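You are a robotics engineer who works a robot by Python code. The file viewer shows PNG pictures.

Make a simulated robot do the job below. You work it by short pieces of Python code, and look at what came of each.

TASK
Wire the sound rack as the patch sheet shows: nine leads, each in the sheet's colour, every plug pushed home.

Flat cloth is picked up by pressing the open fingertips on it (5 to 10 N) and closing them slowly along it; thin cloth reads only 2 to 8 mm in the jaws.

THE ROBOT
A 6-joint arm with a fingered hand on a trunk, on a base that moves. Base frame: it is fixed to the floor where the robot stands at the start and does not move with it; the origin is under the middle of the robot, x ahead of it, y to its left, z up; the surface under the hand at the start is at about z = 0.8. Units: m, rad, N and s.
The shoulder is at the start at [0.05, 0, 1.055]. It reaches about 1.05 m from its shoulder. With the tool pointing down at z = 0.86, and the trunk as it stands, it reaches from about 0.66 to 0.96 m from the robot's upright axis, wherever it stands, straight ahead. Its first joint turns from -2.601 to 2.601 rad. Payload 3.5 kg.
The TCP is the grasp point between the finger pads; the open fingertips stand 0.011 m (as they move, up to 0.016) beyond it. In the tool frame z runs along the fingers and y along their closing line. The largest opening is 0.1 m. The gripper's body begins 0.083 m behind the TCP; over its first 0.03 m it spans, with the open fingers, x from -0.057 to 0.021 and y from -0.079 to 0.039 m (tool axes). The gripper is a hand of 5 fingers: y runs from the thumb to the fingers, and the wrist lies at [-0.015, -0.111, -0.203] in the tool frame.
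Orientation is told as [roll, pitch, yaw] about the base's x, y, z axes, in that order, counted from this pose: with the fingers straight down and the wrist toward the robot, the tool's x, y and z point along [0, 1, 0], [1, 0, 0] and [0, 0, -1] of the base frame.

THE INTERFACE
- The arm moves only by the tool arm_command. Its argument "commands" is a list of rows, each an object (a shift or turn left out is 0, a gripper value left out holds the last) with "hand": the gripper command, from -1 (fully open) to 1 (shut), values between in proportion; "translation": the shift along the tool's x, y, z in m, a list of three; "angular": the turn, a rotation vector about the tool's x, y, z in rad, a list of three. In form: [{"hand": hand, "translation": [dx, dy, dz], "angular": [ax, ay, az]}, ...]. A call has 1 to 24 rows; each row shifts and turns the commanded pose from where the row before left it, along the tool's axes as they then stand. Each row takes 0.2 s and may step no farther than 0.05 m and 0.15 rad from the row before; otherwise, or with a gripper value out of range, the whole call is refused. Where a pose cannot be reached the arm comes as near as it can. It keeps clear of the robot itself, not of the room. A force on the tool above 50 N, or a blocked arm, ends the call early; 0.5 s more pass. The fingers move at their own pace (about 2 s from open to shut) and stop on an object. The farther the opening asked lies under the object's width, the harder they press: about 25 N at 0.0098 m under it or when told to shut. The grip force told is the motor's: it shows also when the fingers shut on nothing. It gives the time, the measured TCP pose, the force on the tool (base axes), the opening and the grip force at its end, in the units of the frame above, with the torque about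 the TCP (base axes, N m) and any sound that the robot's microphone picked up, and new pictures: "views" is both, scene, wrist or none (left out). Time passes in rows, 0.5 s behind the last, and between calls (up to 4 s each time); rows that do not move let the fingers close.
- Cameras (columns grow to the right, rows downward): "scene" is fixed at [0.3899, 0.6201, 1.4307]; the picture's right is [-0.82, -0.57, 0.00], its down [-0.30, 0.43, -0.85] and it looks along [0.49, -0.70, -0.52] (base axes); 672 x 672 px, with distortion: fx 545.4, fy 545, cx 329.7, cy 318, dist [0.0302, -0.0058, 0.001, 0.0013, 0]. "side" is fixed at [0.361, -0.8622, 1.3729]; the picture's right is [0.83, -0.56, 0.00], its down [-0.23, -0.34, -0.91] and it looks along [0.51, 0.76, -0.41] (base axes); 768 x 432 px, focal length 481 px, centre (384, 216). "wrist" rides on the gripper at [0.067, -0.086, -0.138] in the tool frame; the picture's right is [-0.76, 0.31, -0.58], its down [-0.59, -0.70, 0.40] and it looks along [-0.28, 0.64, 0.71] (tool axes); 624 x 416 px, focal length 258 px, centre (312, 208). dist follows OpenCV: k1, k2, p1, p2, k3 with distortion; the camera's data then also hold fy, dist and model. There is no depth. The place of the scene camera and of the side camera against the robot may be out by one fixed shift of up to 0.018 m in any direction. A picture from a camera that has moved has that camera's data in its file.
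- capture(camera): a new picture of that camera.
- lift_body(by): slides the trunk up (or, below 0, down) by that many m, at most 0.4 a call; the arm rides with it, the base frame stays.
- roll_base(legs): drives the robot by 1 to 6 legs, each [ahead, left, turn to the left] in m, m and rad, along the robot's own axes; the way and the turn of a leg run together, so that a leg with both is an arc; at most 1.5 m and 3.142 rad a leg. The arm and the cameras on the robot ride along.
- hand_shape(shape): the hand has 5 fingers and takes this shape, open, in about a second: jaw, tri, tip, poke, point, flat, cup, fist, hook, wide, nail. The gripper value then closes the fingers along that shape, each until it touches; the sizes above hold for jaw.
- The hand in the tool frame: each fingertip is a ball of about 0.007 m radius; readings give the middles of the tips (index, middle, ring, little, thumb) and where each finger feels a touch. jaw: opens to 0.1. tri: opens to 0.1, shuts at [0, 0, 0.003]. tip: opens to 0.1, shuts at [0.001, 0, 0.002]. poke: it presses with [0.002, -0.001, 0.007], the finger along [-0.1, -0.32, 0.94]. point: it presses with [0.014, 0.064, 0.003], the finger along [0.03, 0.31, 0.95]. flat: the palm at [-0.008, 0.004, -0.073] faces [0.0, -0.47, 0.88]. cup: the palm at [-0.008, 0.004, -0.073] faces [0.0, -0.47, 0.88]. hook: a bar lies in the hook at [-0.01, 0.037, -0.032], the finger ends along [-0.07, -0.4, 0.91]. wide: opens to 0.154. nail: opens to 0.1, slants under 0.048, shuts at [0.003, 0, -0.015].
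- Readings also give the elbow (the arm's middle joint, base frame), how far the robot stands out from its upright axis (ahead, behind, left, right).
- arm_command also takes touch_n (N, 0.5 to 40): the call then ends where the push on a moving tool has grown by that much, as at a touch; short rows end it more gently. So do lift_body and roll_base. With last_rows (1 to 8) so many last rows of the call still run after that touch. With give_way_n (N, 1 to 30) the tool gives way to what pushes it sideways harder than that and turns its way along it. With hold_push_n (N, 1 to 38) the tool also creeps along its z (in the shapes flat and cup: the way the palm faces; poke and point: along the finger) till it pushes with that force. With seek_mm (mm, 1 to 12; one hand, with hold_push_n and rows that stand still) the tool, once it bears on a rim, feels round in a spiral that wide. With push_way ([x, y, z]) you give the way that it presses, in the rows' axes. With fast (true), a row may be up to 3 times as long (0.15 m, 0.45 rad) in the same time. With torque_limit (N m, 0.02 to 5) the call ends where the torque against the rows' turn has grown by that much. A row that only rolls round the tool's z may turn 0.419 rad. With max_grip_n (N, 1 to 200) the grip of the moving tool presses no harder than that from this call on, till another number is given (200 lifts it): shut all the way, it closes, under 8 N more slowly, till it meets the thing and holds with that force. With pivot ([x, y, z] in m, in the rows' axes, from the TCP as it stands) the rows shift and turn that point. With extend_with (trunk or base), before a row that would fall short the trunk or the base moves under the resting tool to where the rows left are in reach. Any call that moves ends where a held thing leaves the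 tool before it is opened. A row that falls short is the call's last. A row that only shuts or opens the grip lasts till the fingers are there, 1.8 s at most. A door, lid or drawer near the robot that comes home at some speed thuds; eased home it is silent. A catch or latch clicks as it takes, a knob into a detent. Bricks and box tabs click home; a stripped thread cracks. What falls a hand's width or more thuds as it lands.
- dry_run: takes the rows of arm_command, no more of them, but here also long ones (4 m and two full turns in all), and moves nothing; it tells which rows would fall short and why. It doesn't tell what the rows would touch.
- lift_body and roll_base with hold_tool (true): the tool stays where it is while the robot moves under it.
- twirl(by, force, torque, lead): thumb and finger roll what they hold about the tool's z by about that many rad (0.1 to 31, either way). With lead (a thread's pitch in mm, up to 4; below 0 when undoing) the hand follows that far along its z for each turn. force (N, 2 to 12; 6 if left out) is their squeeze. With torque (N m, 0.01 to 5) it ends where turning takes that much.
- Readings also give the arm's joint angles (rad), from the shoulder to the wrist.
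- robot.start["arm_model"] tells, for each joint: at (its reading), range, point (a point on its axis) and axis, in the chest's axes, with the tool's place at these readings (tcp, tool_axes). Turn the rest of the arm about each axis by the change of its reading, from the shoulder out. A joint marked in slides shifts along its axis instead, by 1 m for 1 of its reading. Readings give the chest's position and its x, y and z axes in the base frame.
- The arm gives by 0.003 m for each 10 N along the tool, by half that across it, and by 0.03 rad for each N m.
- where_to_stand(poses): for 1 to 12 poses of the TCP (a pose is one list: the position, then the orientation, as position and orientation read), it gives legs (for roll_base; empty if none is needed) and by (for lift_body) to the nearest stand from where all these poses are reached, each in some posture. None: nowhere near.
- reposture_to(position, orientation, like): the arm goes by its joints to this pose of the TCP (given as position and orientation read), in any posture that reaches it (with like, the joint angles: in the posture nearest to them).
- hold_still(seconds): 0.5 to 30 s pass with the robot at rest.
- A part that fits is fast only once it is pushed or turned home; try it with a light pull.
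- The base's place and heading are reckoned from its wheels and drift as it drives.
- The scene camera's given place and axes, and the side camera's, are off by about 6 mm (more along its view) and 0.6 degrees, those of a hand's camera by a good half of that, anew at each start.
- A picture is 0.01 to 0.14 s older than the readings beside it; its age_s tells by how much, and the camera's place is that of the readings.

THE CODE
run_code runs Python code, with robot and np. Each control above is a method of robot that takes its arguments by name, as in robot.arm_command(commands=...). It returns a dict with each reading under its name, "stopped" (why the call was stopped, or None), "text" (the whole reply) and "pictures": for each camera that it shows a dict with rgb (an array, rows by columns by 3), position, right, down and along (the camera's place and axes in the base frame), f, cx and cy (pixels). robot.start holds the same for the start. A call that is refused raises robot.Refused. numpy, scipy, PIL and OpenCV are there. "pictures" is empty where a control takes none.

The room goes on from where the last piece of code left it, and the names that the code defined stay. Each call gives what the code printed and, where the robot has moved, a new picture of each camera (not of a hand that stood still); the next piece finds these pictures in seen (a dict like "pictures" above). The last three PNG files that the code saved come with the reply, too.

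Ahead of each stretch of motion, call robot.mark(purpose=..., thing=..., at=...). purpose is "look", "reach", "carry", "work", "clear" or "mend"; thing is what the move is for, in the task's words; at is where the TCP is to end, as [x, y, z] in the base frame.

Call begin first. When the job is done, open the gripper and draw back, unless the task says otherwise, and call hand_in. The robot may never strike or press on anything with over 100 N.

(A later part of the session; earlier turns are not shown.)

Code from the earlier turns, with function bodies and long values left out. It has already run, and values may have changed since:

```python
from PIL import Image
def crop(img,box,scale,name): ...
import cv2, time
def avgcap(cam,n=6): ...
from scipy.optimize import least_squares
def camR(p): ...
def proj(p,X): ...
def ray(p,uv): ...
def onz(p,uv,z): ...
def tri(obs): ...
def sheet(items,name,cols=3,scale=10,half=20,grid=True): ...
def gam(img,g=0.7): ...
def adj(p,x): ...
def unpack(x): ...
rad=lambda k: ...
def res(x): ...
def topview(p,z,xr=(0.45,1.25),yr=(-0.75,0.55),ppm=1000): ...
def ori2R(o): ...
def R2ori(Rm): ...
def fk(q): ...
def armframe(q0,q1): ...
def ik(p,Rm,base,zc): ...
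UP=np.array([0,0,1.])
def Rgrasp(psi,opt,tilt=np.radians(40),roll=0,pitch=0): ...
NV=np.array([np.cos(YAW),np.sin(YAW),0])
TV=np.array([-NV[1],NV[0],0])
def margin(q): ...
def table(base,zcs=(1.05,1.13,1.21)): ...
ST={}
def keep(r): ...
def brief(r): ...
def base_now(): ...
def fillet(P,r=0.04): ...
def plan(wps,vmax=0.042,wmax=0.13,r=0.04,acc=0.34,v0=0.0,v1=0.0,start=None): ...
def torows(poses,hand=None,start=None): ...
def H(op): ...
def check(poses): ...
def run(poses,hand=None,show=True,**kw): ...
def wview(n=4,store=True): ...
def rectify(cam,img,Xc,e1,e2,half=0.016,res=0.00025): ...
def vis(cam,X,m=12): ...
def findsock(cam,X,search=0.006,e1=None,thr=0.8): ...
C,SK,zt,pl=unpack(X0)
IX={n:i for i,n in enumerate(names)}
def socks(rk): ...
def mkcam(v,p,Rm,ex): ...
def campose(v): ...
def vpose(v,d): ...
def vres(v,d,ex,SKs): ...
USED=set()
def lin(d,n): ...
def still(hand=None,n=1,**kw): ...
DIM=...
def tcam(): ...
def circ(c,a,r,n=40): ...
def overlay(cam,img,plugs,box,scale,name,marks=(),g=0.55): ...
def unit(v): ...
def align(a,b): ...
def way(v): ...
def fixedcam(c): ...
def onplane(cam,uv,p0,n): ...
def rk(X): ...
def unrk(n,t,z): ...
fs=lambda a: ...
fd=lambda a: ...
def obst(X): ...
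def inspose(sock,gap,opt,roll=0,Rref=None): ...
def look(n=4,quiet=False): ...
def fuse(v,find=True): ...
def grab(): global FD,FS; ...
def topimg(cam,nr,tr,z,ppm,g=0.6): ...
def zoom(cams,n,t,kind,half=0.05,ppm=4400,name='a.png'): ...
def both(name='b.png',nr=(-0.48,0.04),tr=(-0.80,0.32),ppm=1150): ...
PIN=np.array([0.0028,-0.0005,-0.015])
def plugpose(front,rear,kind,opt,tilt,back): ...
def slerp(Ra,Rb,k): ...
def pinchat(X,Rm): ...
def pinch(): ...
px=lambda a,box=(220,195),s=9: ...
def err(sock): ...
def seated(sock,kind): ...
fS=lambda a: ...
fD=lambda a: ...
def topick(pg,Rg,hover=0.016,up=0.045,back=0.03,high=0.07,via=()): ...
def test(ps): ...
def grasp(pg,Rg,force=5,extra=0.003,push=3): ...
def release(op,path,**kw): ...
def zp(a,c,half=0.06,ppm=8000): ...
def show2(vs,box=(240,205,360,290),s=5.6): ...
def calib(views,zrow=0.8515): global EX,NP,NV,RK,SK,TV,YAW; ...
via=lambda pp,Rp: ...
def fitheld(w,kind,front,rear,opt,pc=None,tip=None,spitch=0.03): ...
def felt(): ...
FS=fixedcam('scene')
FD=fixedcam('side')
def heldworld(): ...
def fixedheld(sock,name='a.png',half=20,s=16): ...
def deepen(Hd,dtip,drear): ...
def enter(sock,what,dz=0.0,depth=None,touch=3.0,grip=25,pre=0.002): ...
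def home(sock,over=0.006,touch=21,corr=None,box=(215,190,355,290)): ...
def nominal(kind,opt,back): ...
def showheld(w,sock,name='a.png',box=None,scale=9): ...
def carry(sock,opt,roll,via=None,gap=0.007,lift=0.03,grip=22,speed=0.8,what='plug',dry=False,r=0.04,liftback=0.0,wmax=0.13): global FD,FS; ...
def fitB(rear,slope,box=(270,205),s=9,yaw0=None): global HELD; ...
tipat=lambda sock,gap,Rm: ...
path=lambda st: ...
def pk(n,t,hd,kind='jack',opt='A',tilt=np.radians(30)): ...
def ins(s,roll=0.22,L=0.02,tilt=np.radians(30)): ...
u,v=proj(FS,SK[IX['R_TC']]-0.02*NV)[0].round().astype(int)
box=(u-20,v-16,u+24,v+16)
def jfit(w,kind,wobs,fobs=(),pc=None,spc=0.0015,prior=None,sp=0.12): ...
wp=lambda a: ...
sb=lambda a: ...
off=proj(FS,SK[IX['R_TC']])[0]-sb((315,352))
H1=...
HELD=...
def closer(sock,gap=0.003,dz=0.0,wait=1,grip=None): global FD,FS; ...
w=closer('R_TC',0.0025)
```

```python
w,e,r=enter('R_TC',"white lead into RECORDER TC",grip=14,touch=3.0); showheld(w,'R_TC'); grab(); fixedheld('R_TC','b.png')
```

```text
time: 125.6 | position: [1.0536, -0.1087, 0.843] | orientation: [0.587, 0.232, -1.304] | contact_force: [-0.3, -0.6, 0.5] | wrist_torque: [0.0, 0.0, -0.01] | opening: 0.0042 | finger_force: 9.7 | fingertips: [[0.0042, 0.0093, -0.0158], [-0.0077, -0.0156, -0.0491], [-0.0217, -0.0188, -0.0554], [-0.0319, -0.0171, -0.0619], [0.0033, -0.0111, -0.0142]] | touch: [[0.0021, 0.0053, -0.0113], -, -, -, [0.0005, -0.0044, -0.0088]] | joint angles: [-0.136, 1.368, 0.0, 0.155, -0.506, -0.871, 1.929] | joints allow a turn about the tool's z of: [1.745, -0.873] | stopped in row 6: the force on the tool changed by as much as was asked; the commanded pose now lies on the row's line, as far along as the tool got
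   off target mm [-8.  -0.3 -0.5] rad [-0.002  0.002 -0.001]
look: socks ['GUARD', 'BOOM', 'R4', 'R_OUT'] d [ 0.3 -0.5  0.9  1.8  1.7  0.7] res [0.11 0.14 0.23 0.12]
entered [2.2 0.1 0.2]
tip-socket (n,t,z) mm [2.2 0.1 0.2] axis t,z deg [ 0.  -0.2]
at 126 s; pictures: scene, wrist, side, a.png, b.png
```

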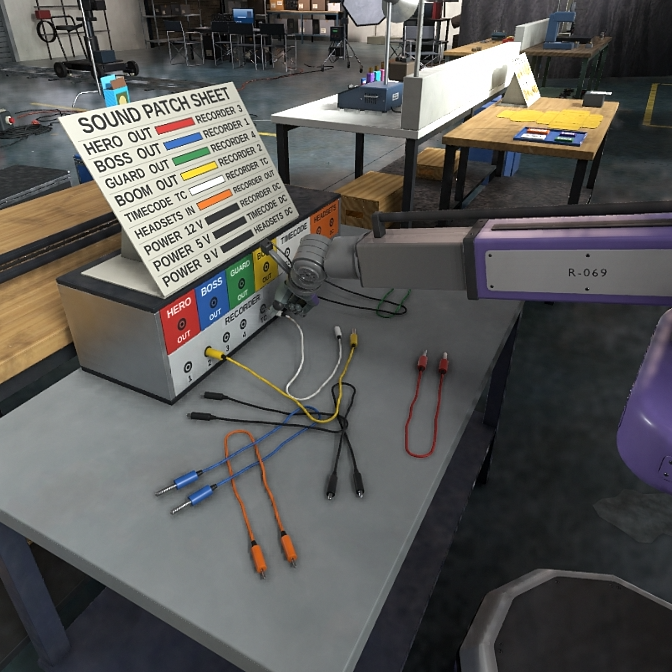

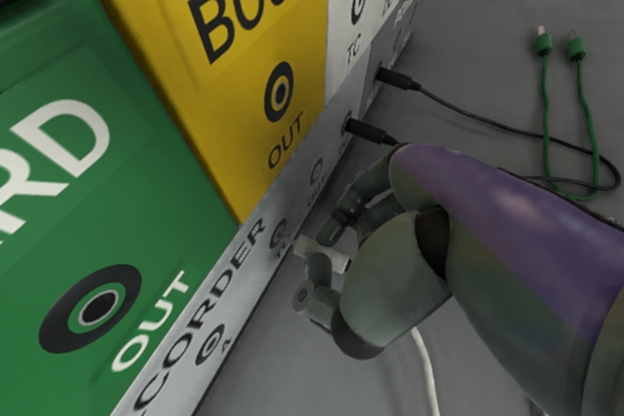

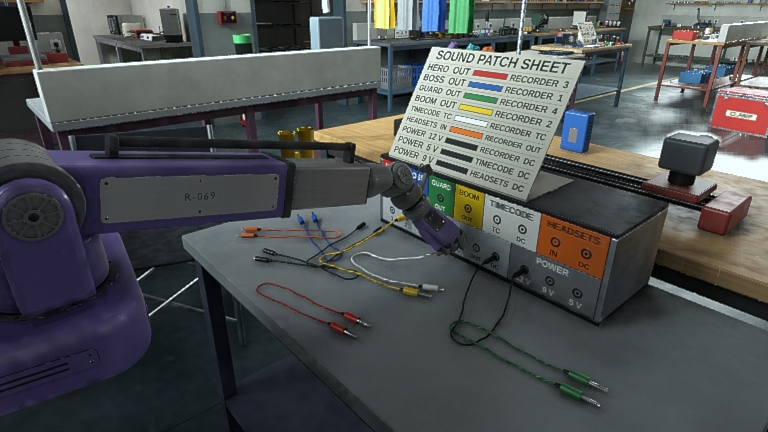

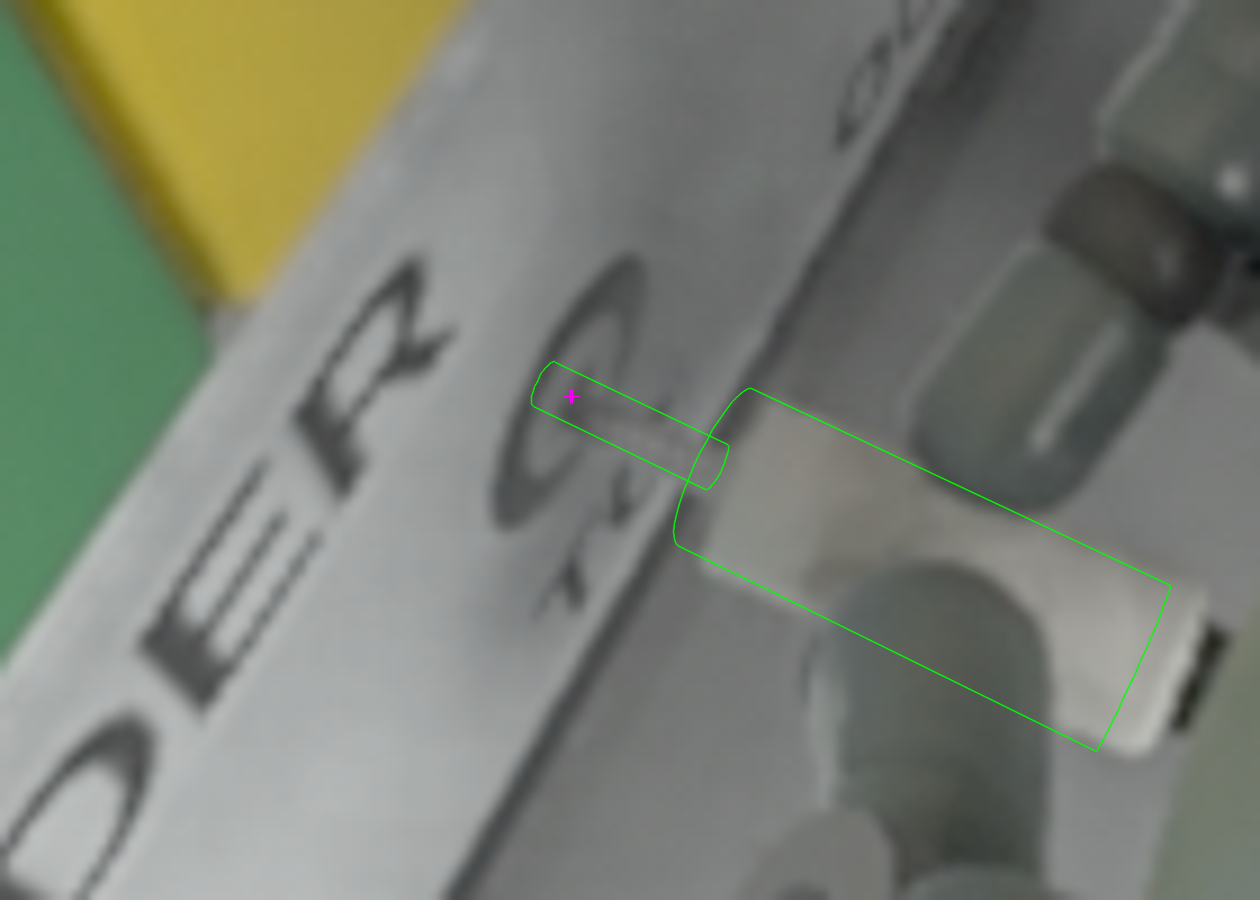

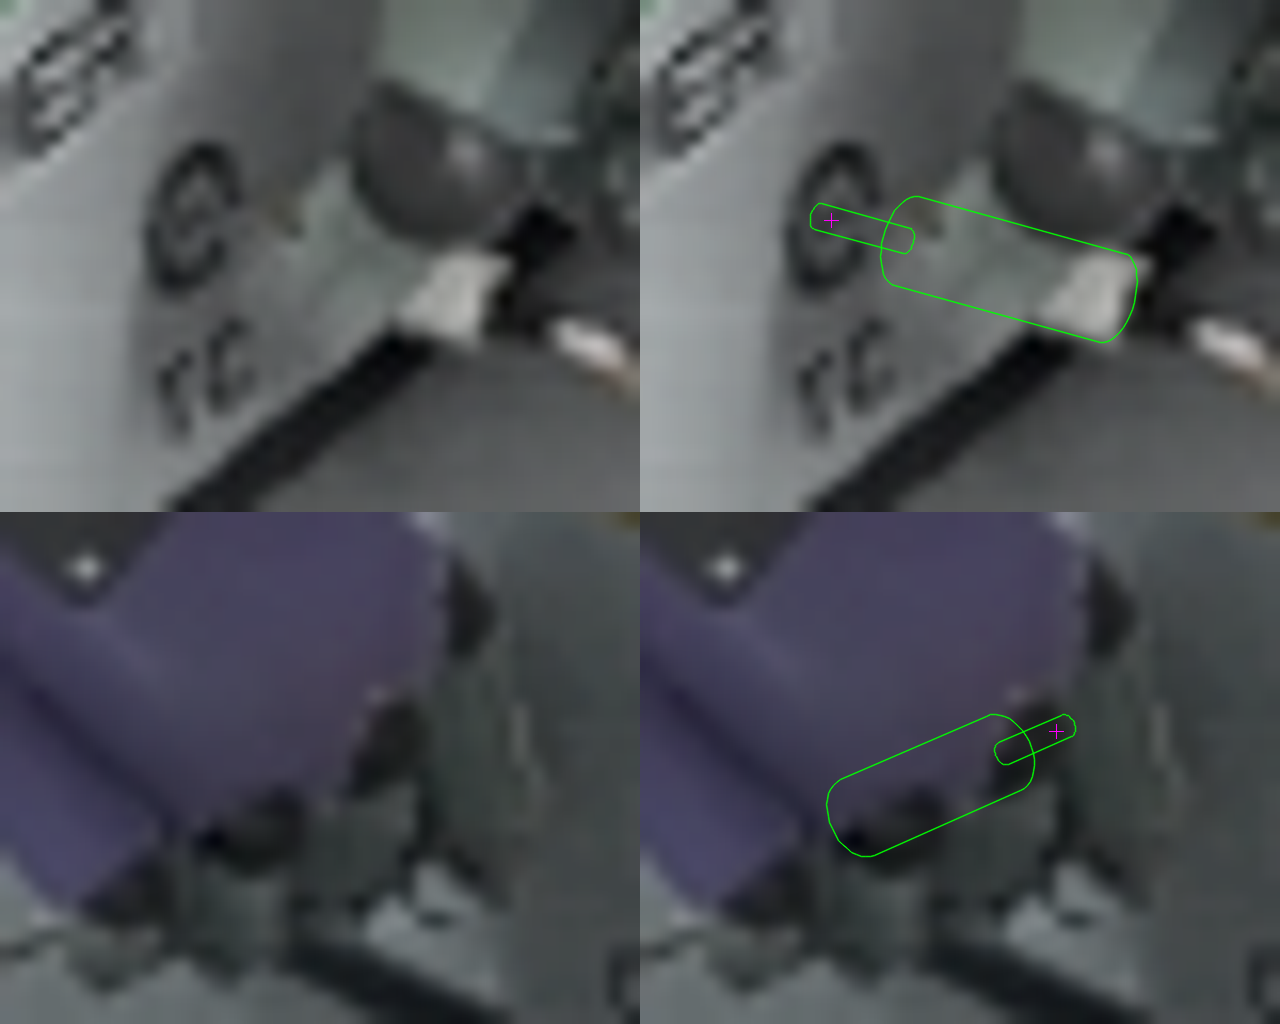

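```python
w=look(24); FS['rgb']=avgcap('scene',24)['rgb']
def stretch(img,box,s,lo=1,hi=99):
    a=np.array(img,float)[box[1]:box[3],box[0]:box[2]]; l,h=np.percentile(a,[lo,hi]); a=np.clip((a-l)/(h-l),0,1)*255
    return cv2.resize(a.astype(np.float32),None,fx=s,fy=s,interpolation=cv2.INTER_CUBIC).clip(0,255).astype(np.uint8)
Image.fromarray(stretch(w['rgb'],(262,212,312,258),22)).save('a.png')
Image.fromarray(stretch(FS['rgb'],(255,299,290,321),34)).save('b.png')
print(proj(w['cam'],SK[IX['R_TC']]), (proj(w['cam'],SK[IX['R_TC']])-(262,212))*22)
print(ST['text'] if 'text' in ST else '')
```

```text
look: socks ['GUARD', 'BOOM', 'R4', 'R_OUT'] d [-0.   0.   0.   0.1  0.2  0.2] res [0.11 0.14 0.22 0.14]
[[278.5588 234.0298]] [[364.2929 484.6551]]
time: 125.6
position: [1.0536, -0.1087, 0.843]
orientation: [0.587, 0.232, -1.304]
contact_force: [-0.3, -0.6, 0.5]
wrist_torque: [0.0, 0.0, -0.01]
opening: 0.0042
finger_force: 9.7
shape: nail
fingertips: [[0.0042, 0.0093, -0.0158], [-0.0077, -0.0156, -0.0491], [-0.0217, -0.0188, -0.0554], [-0.0319, -0.0171, -0.0619], [0.0033, -0.0111, -0.0142]]
touch: [[0.0021, 0.0053, -0.0113], -, -, -, [0.0005, -0.0044, -0.0088]]
joint angles: [-0.136, 1.368, 0.0, 0.155, -0.506, -0.871, 1.929]
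elbow: [0.8143, -0.0843, 1.0443]
joints allow a turn about the tool's z of: [1.745, -0.873]
trunk travel left (down, up): [-0.649, 0.061]
robot x, y, heading: [0.2419, -0.1525, -0.001]
stands out: [0.815, 0.328, 0.31, 0.31]
chest position: [0.2456, -0.1536, 1.1542]
chest axes: [[1.0, -0.0048, -0.0009], [0.0048, 1.0, -0.0008], [0.0009, 0.0008, 1.0]]
stopped in row 6: the force on the tool changed by as much as was asked; the commanded pose now lies on the row's line, as far along as the tool got
at 126 s; pictures: a.png, b.png
```

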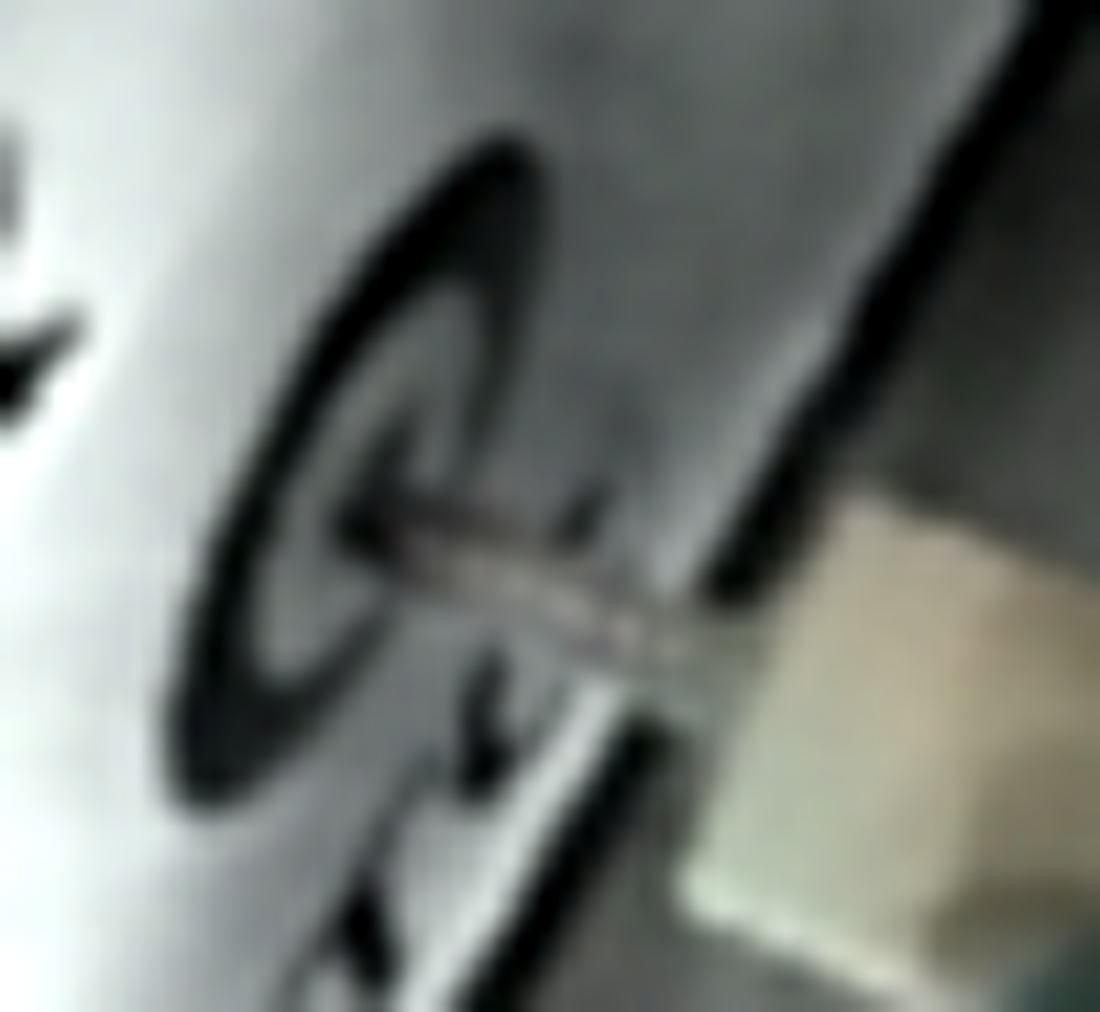

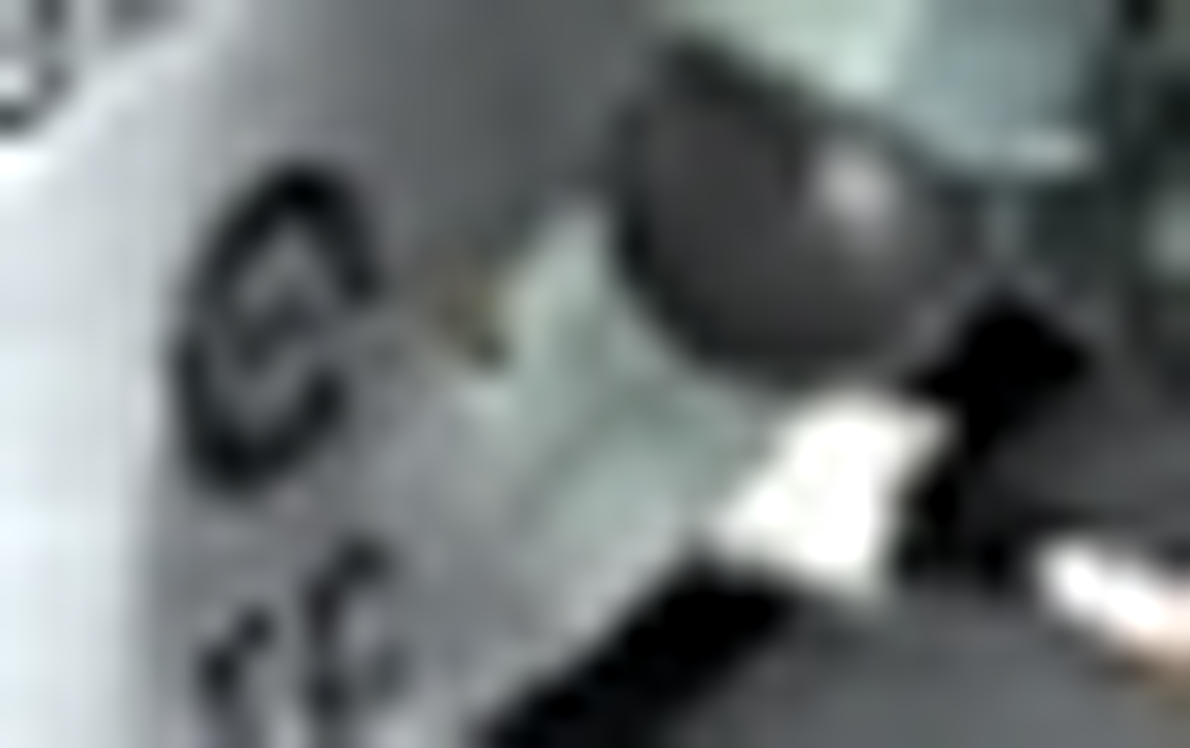

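```python
q=lambda a:px(a,(262,212),22); sq=lambda a:px(a,(255,299),34)
off=proj(FS,SK[IX['R_TC']])[0]-sq((275,330)); print(off)
H0=HELD
H1=jfit(w,'mini',[('front',q((778,697)),0.4),('rear',wp((1170,675)),0.6),('axis',q((680,657)),0.3),('axis',q((400,540)),0.3)],
   [(FS,'axis',sq((352,345))+off,0.25),(FS,'rear',sq((905,510))+off,0.4)],pc=felt(),spc=0.003)
HELD=H1; showheld(w,'R_TC'); fixedheld('R_TC','b.png')
```

```text
[-0.0937  0.0995]
res [ 0.3 -0.5  0.1 -0.1 -0.2 -0.1  0.5 -0.2 -0.2  0.3 -0.6  0.   0.4 -0.3] 
 axis at pinch [ -0.1   0.6 -10.1] behind front 16.4 pitch 29.9 yaw 4.9
tip-socket (n,t,z) mm [-0.2  1.5  1.5] axis t,z deg [2.8 2.4]
at 126 s; pictures: a.png, b.png
```

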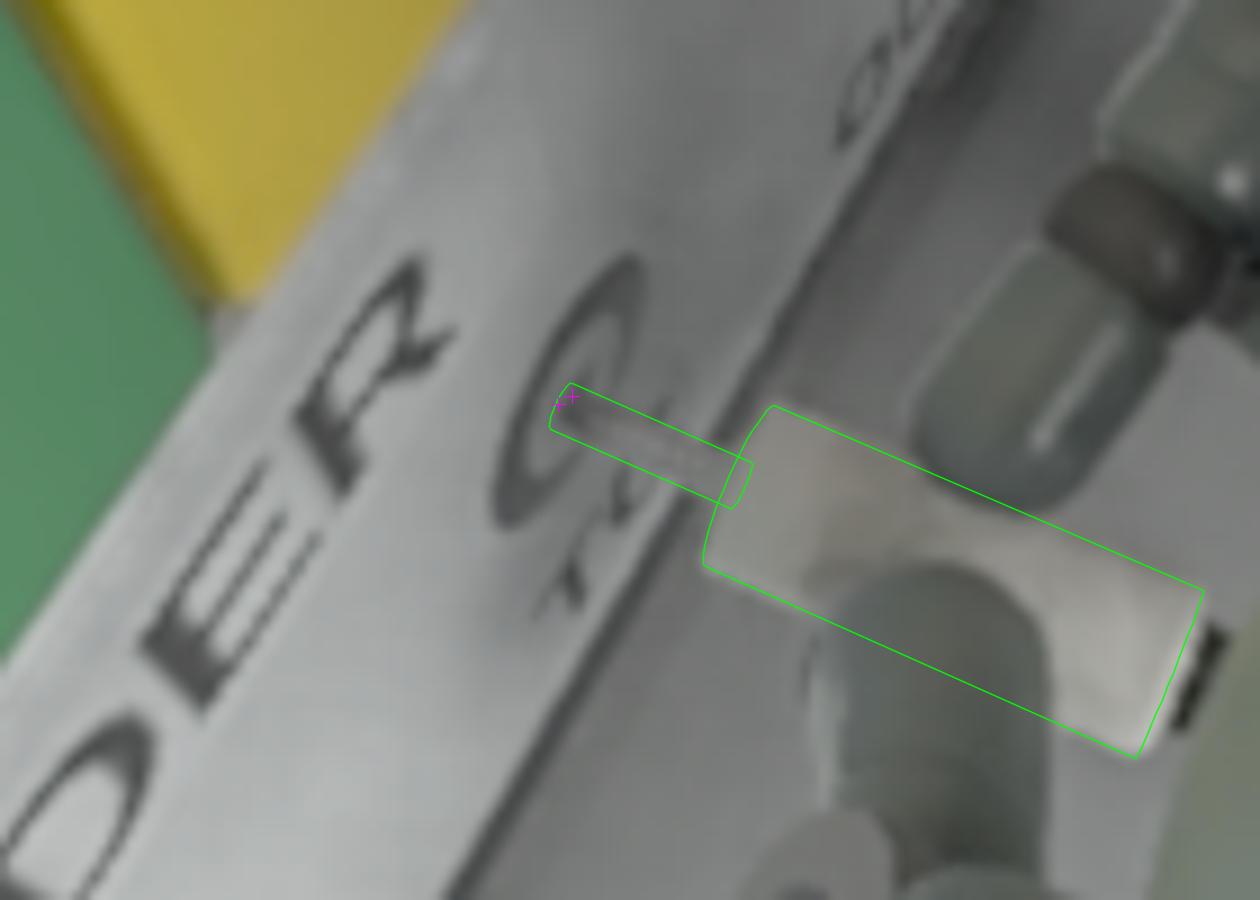

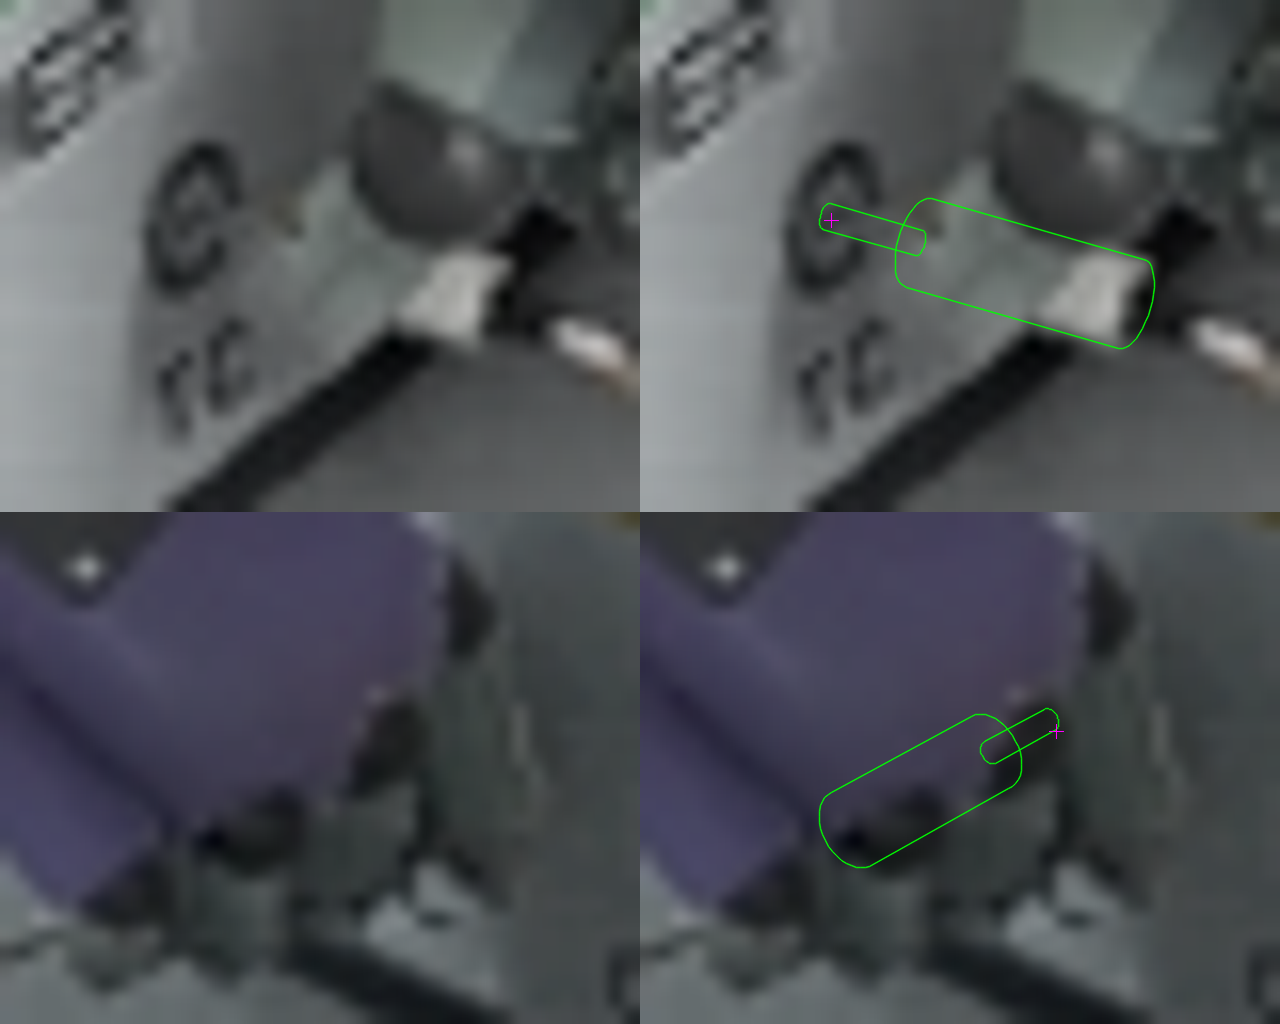

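```python
def zoomsock(w,sock,name='a.png'):
    u,v=proj(w['cam'],SK[IX[sock]])[0]; b1=(int(u)-16,int(v)-22,int(u)+34,int(v)+24); A=stretch(w['rgb'],b1,16)
    uu,vv=proj(FS,SK[IX[sock]])[0]; b2=(int(uu)-8,int(vv)-9,int(uu)+27,int(vv)+14); B=stretch(FS['rgb'],b2,32)[:, :800]
    tip,ax,kind=heldworld()
    for im,c,b,s in((A,w['cam'],b1,16),(B,FS,b2,32)):
        to=lambda X:tuple(int(round(x)) for x in (proj(c,X)[0]-b[:2])*s)
        cv2.drawMarker(im,to(SK[IX[sock]]),(255,0,255),0,16,1)
        for k in np.arange(0,DIM[kind]['pin']+1e-6,DIM[kind]['pin']/4): cv2.circle(im,to(tip-ax*k),2,(0,255,0),-1)
    Image.fromarray(np.hstack([A,B])).save(name); return b1,b2
w=closer('R_TC',0.001); w=look(16,True); FS['rgb']=avgcap('scene',16)['rgb']; print(zoomsock(w,'R_TC','b.png'))
```

```text
time: 126.5 | position: [1.0501, -0.1087, 0.844] | orientation: [0.544, 0.233, -1.366] | contact_force: [0.1, -0.6, -0.9] | wrist_torque: [-0.01, 0.01, -0.02] | opening: 0.0045 | finger_force: 6.2 | fingertips: [[0.0042, 0.0093, -0.0158], [-0.0077, -0.0156, -0.0491], [-0.0217, -0.0188, -0.0554], [-0.0319, -0.0171, -0.0619], [0.0033, -0.0111, -0.0142]] | touch: [[0.0026, 0.0057, -0.0128], -, -, -, [0.0015, -0.0047, -0.0091]] | joint angles: [-0.147, 1.377, 0.0, 0.162, -0.515, -0.944, 1.963] | joints allow a turn about the tool's z of: [1.571, -0.873]
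   off target mm [-2.7  0.8  0.6] rad [-0.006 -0.003 -0.004]
look: socks ['GUARD', 'BOOM', 'R4'] d [ 1.4 -0.7 -0.7  2.6 -1.6  2.3] res [0.2  0.17 0.44]
tip-socket (n,t,z) mm [-2.4  0.3  0.1] axis t,z deg [-0.1  0.2]
((258, 211, 308, 257), (254, 299, 289, 322))
at 126 s; pictures: scene, wrist, side, a.png, b.png
```

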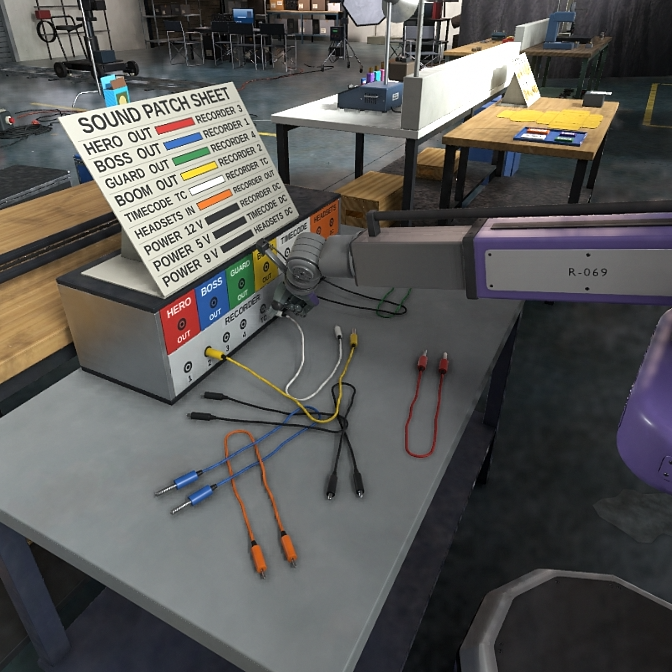

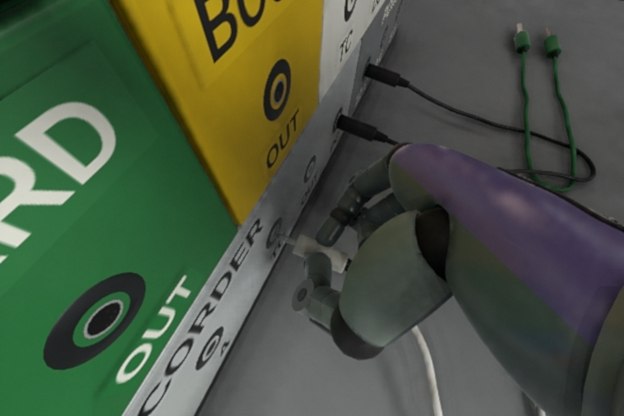

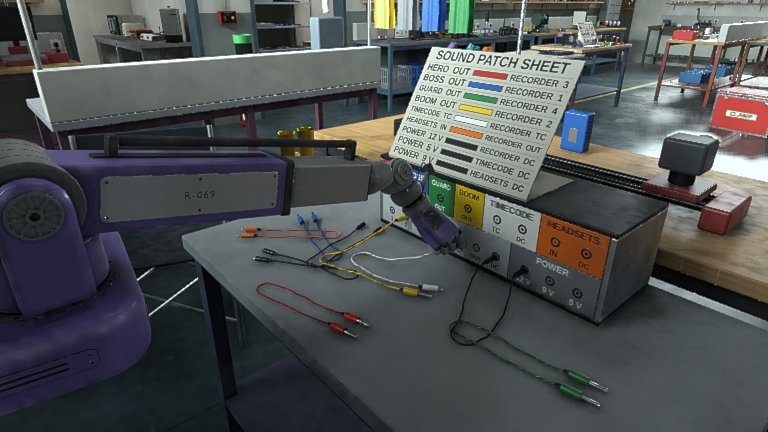

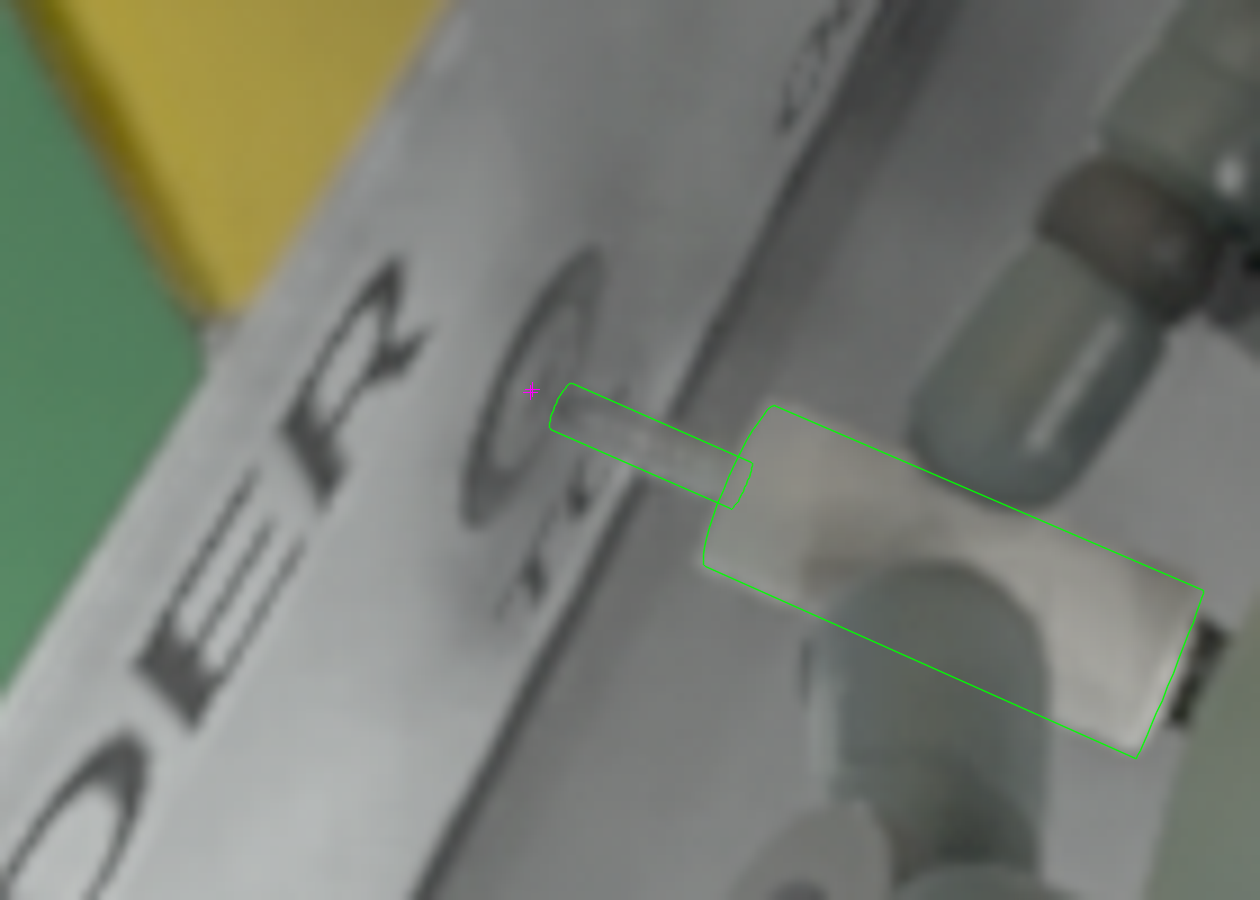

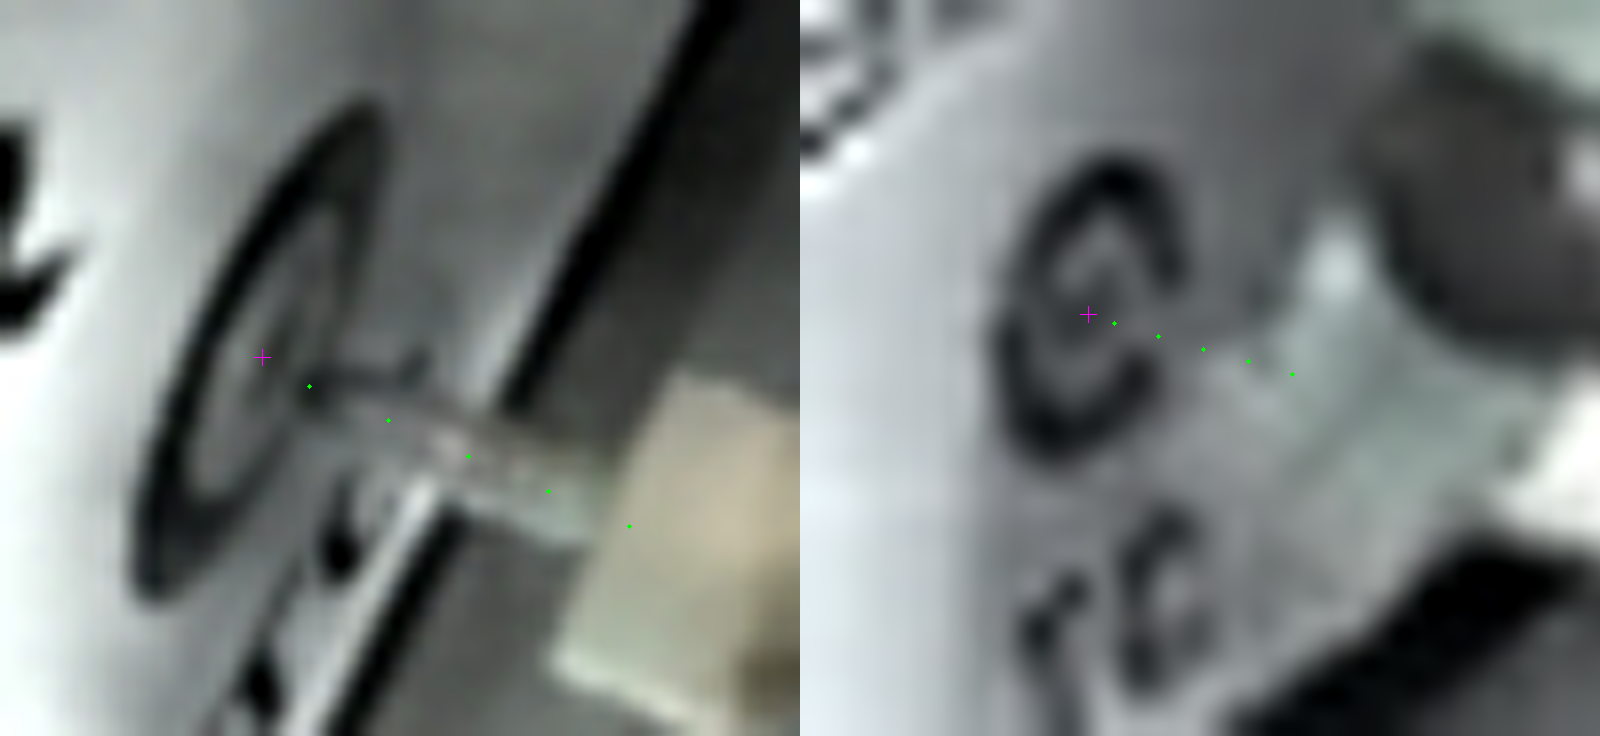

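```python
HELD['tip']=HELD['tip']+ST['R'].T@(TV*0.0003)
w,e,r=enter('R_TC',"white lead into RECORDER TC",grip=14,touch=2.5,pre=0.0012,depth=0.008); showheld(w,'R_TC'); FS['rgb']=avgcap('scene',8)['rgb']; zoomsock(w,'R_TC','b.png')
```

```text
time: 128.4 | position: [1.0567, -0.109, 0.8429] | orientation: [0.543, 0.235, -1.366] | contact_force: [0.0, -0.2, 0.4] | wrist_torque: [-0.03, 0.0, 0.0] | opening: 0.004 | finger_force: 10.0 | fingertips: [[0.0036, 0.0092, -0.0151], [-0.0077, -0.0156, -0.0491], [-0.0217, -0.0188, -0.0554], [-0.0319, -0.0171, -0.0619], [0.0033, -0.0111, -0.0142]] | touch: [[0.0015, 0.0065, -0.0113], -, -, -, [0.0004, -0.0052, -0.0102]] | joint angles: [-0.145, 1.381, 0.0, 0.169, -0.513, -0.946, 1.96] | joints allow a turn about the tool's z of: [1.571, -0.873] | stopped in row 7: the force on the tool changed by as much as was asked; the commanded pose now lies on the row's line, as far along as the tool got
   off target mm [-5.1 -0.3 -0.5] rad [-0.001 -0.001 -0.003]
look: socks ['GUARD', 'BOOM', 'R4'] d [ 1.5 -0.3  0.6  4.1  1.   1. ] res [0.09 0.07 0.23]
entered [ 4.4 -0.2  0.2]
tip-socket (n,t,z) mm [ 4.4 -0.2  0.2] axis t,z deg [-0.1  0. ]
at 128 s; pictures: scene, wrist, side, a.png, b.png
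```

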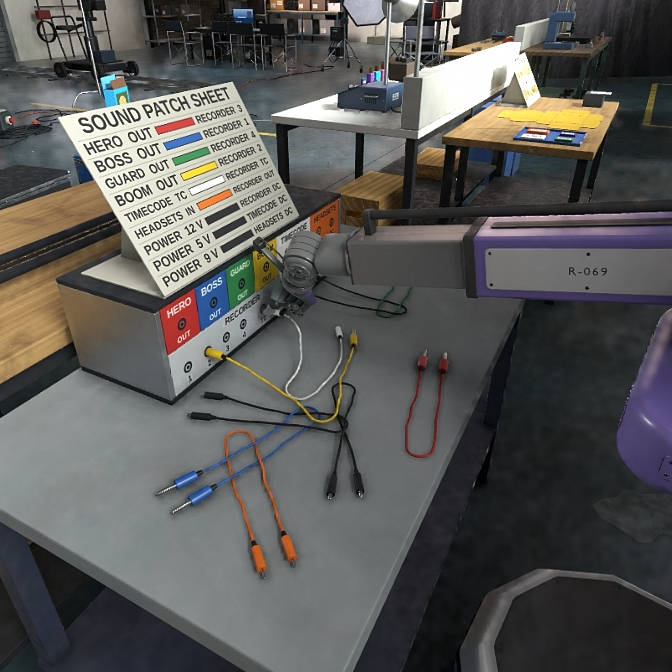

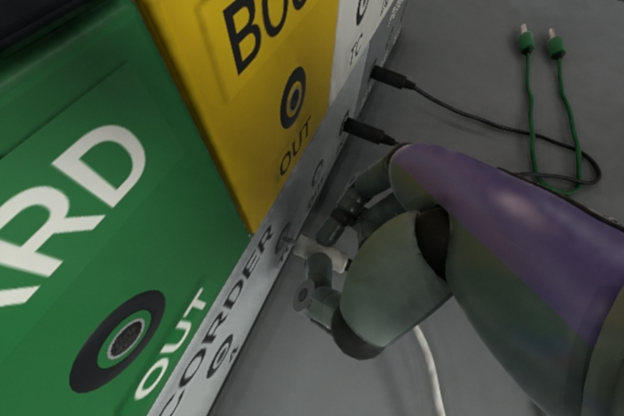

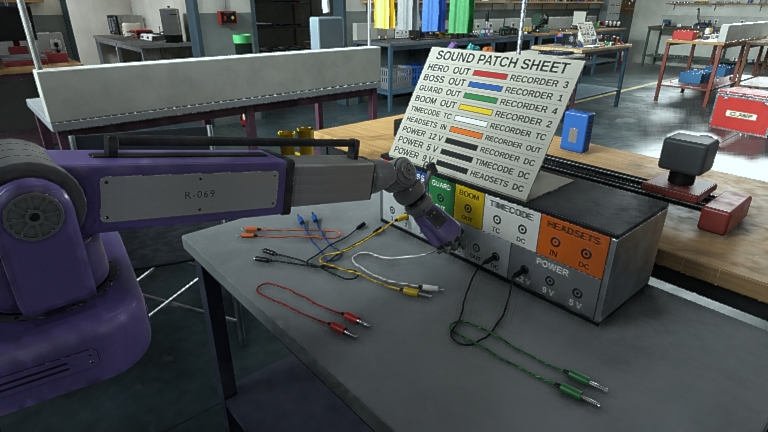

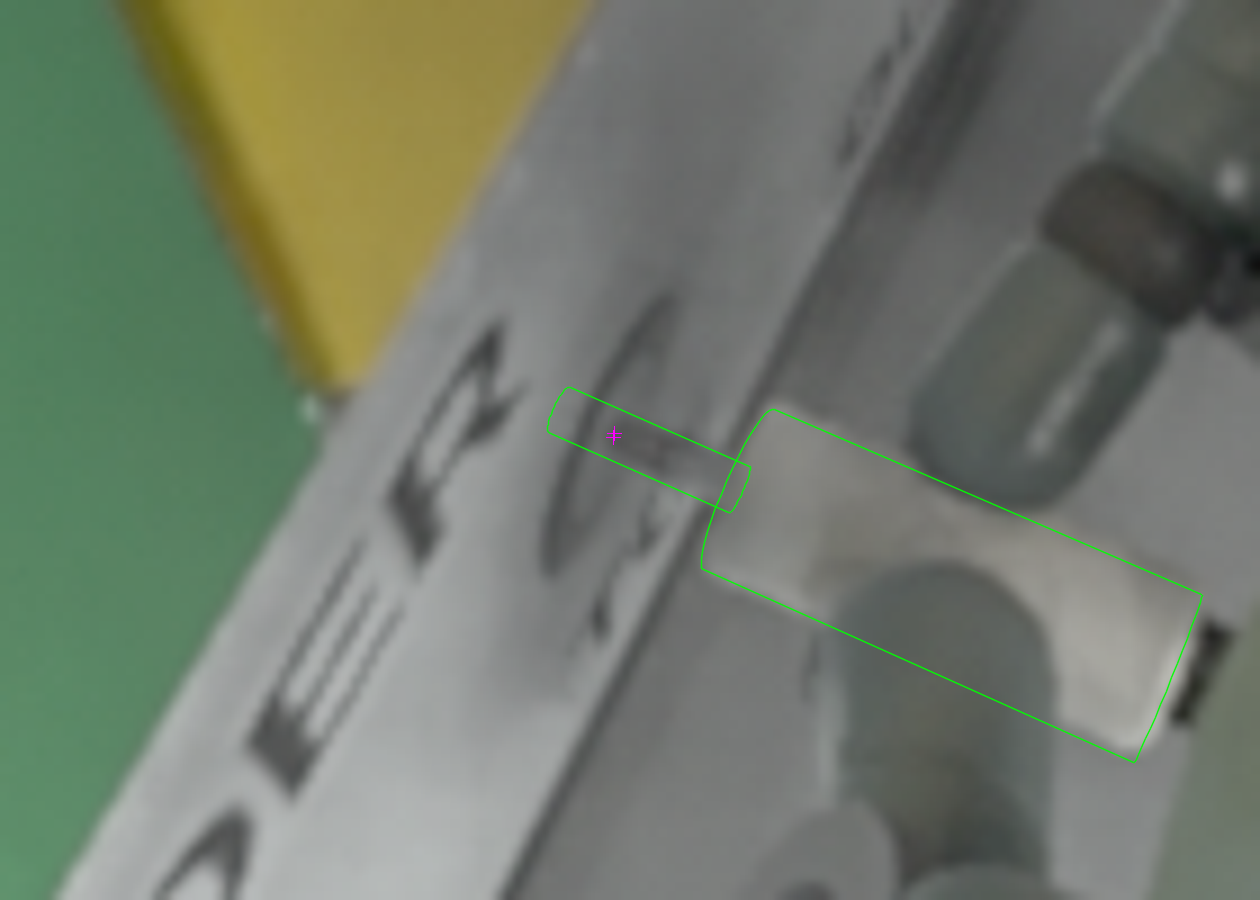

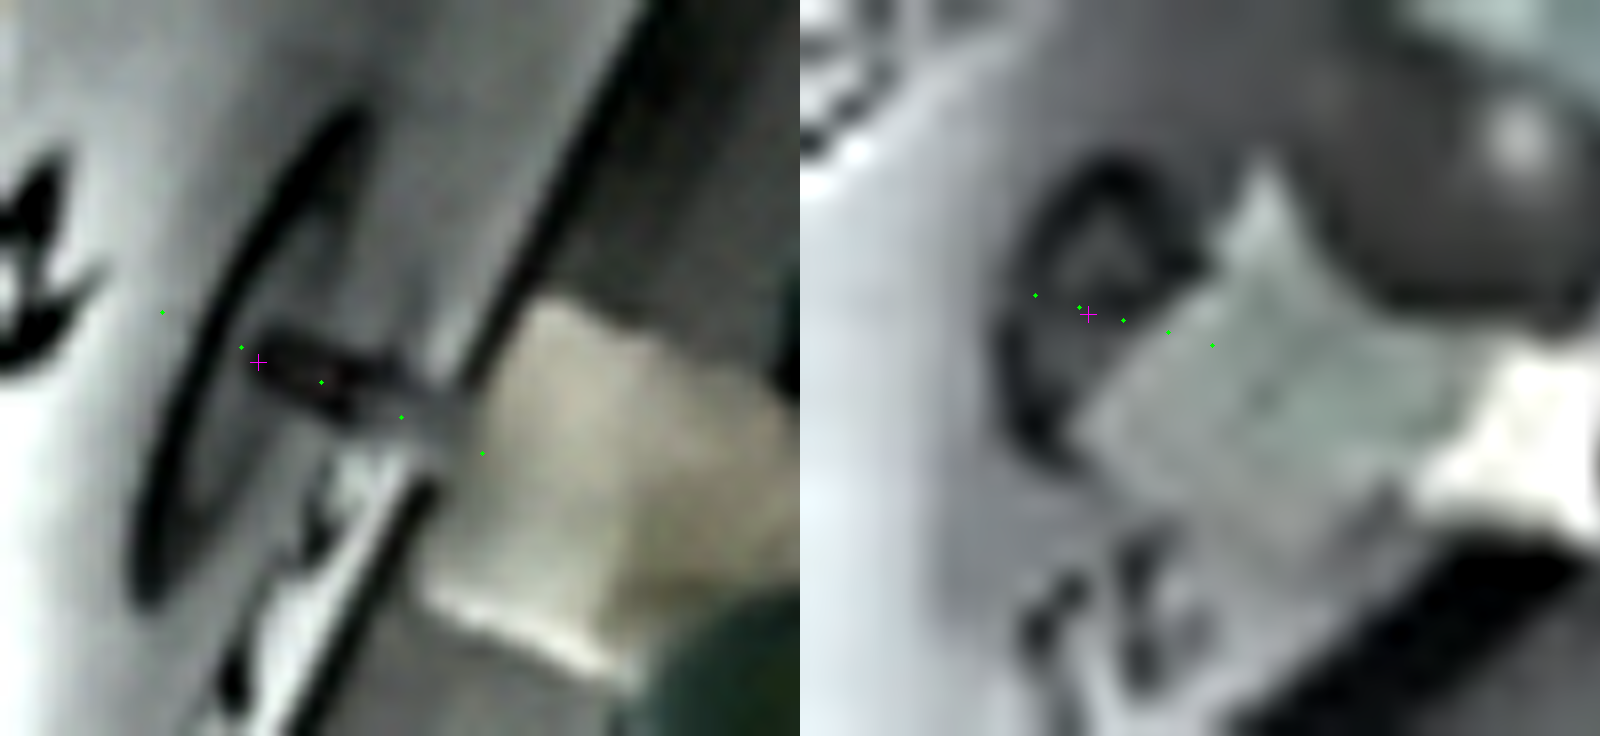

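```python
check([(ST['p']+NV*0.012,ST['R'])])
w,r=home('R_TC',over=0.006); print(USED)
```

```text
1 rows; clear {'rack': (0.009, 'idxdip'), 'sheet': (0.02, 'cam'), 'table': (0.044, 'ringp')} slide 0.184..0.184 q5 -0.95..-0.95 |q4| 0.50 |q6| 1.95 dq 0.00
time: 129.7 | position: [1.0695, -0.1064, 0.8442] | orientation: [0.544, 0.235, -1.368] | contact_force: [-8.4, -1.8, 1.0] | wrist_torque: [0.03, -0.07, -0.03] | opening: 0.0035 | finger_force: 24.6 | fingertips: [[0.0036, 0.0092, -0.0151], [-0.0077, -0.0156, -0.0491], [-0.0217, -0.0188, -0.0554], [-0.0319, -0.0171, -0.0619], [0.001, -0.0096, -0.0148]] | touch: [[0.0011, 0.0071, -0.0106], -, -, -, [0.0003, -0.0051, -0.0087]] | joint angles: [-0.147, 1.384, 0.0, 0.182, -0.513, -0.949, 1.96] | joints allow a turn about the tool's z of: [1.571, -0.873]
   off target mm [-4.3  1.1  0.6] rad [-0.004 -0.002 -0.003]
look: socks ['BOOM', 'R4'] d [-0.1 -1.2  0.  -0.4  0.8 -0.2] res [0.01 0.02]
tip-socket [15.7  0.1  0.9]
{'R_DC', 'R2', 'P12'}
at 130 s; pictures: scene, wrist, side, a.png
```

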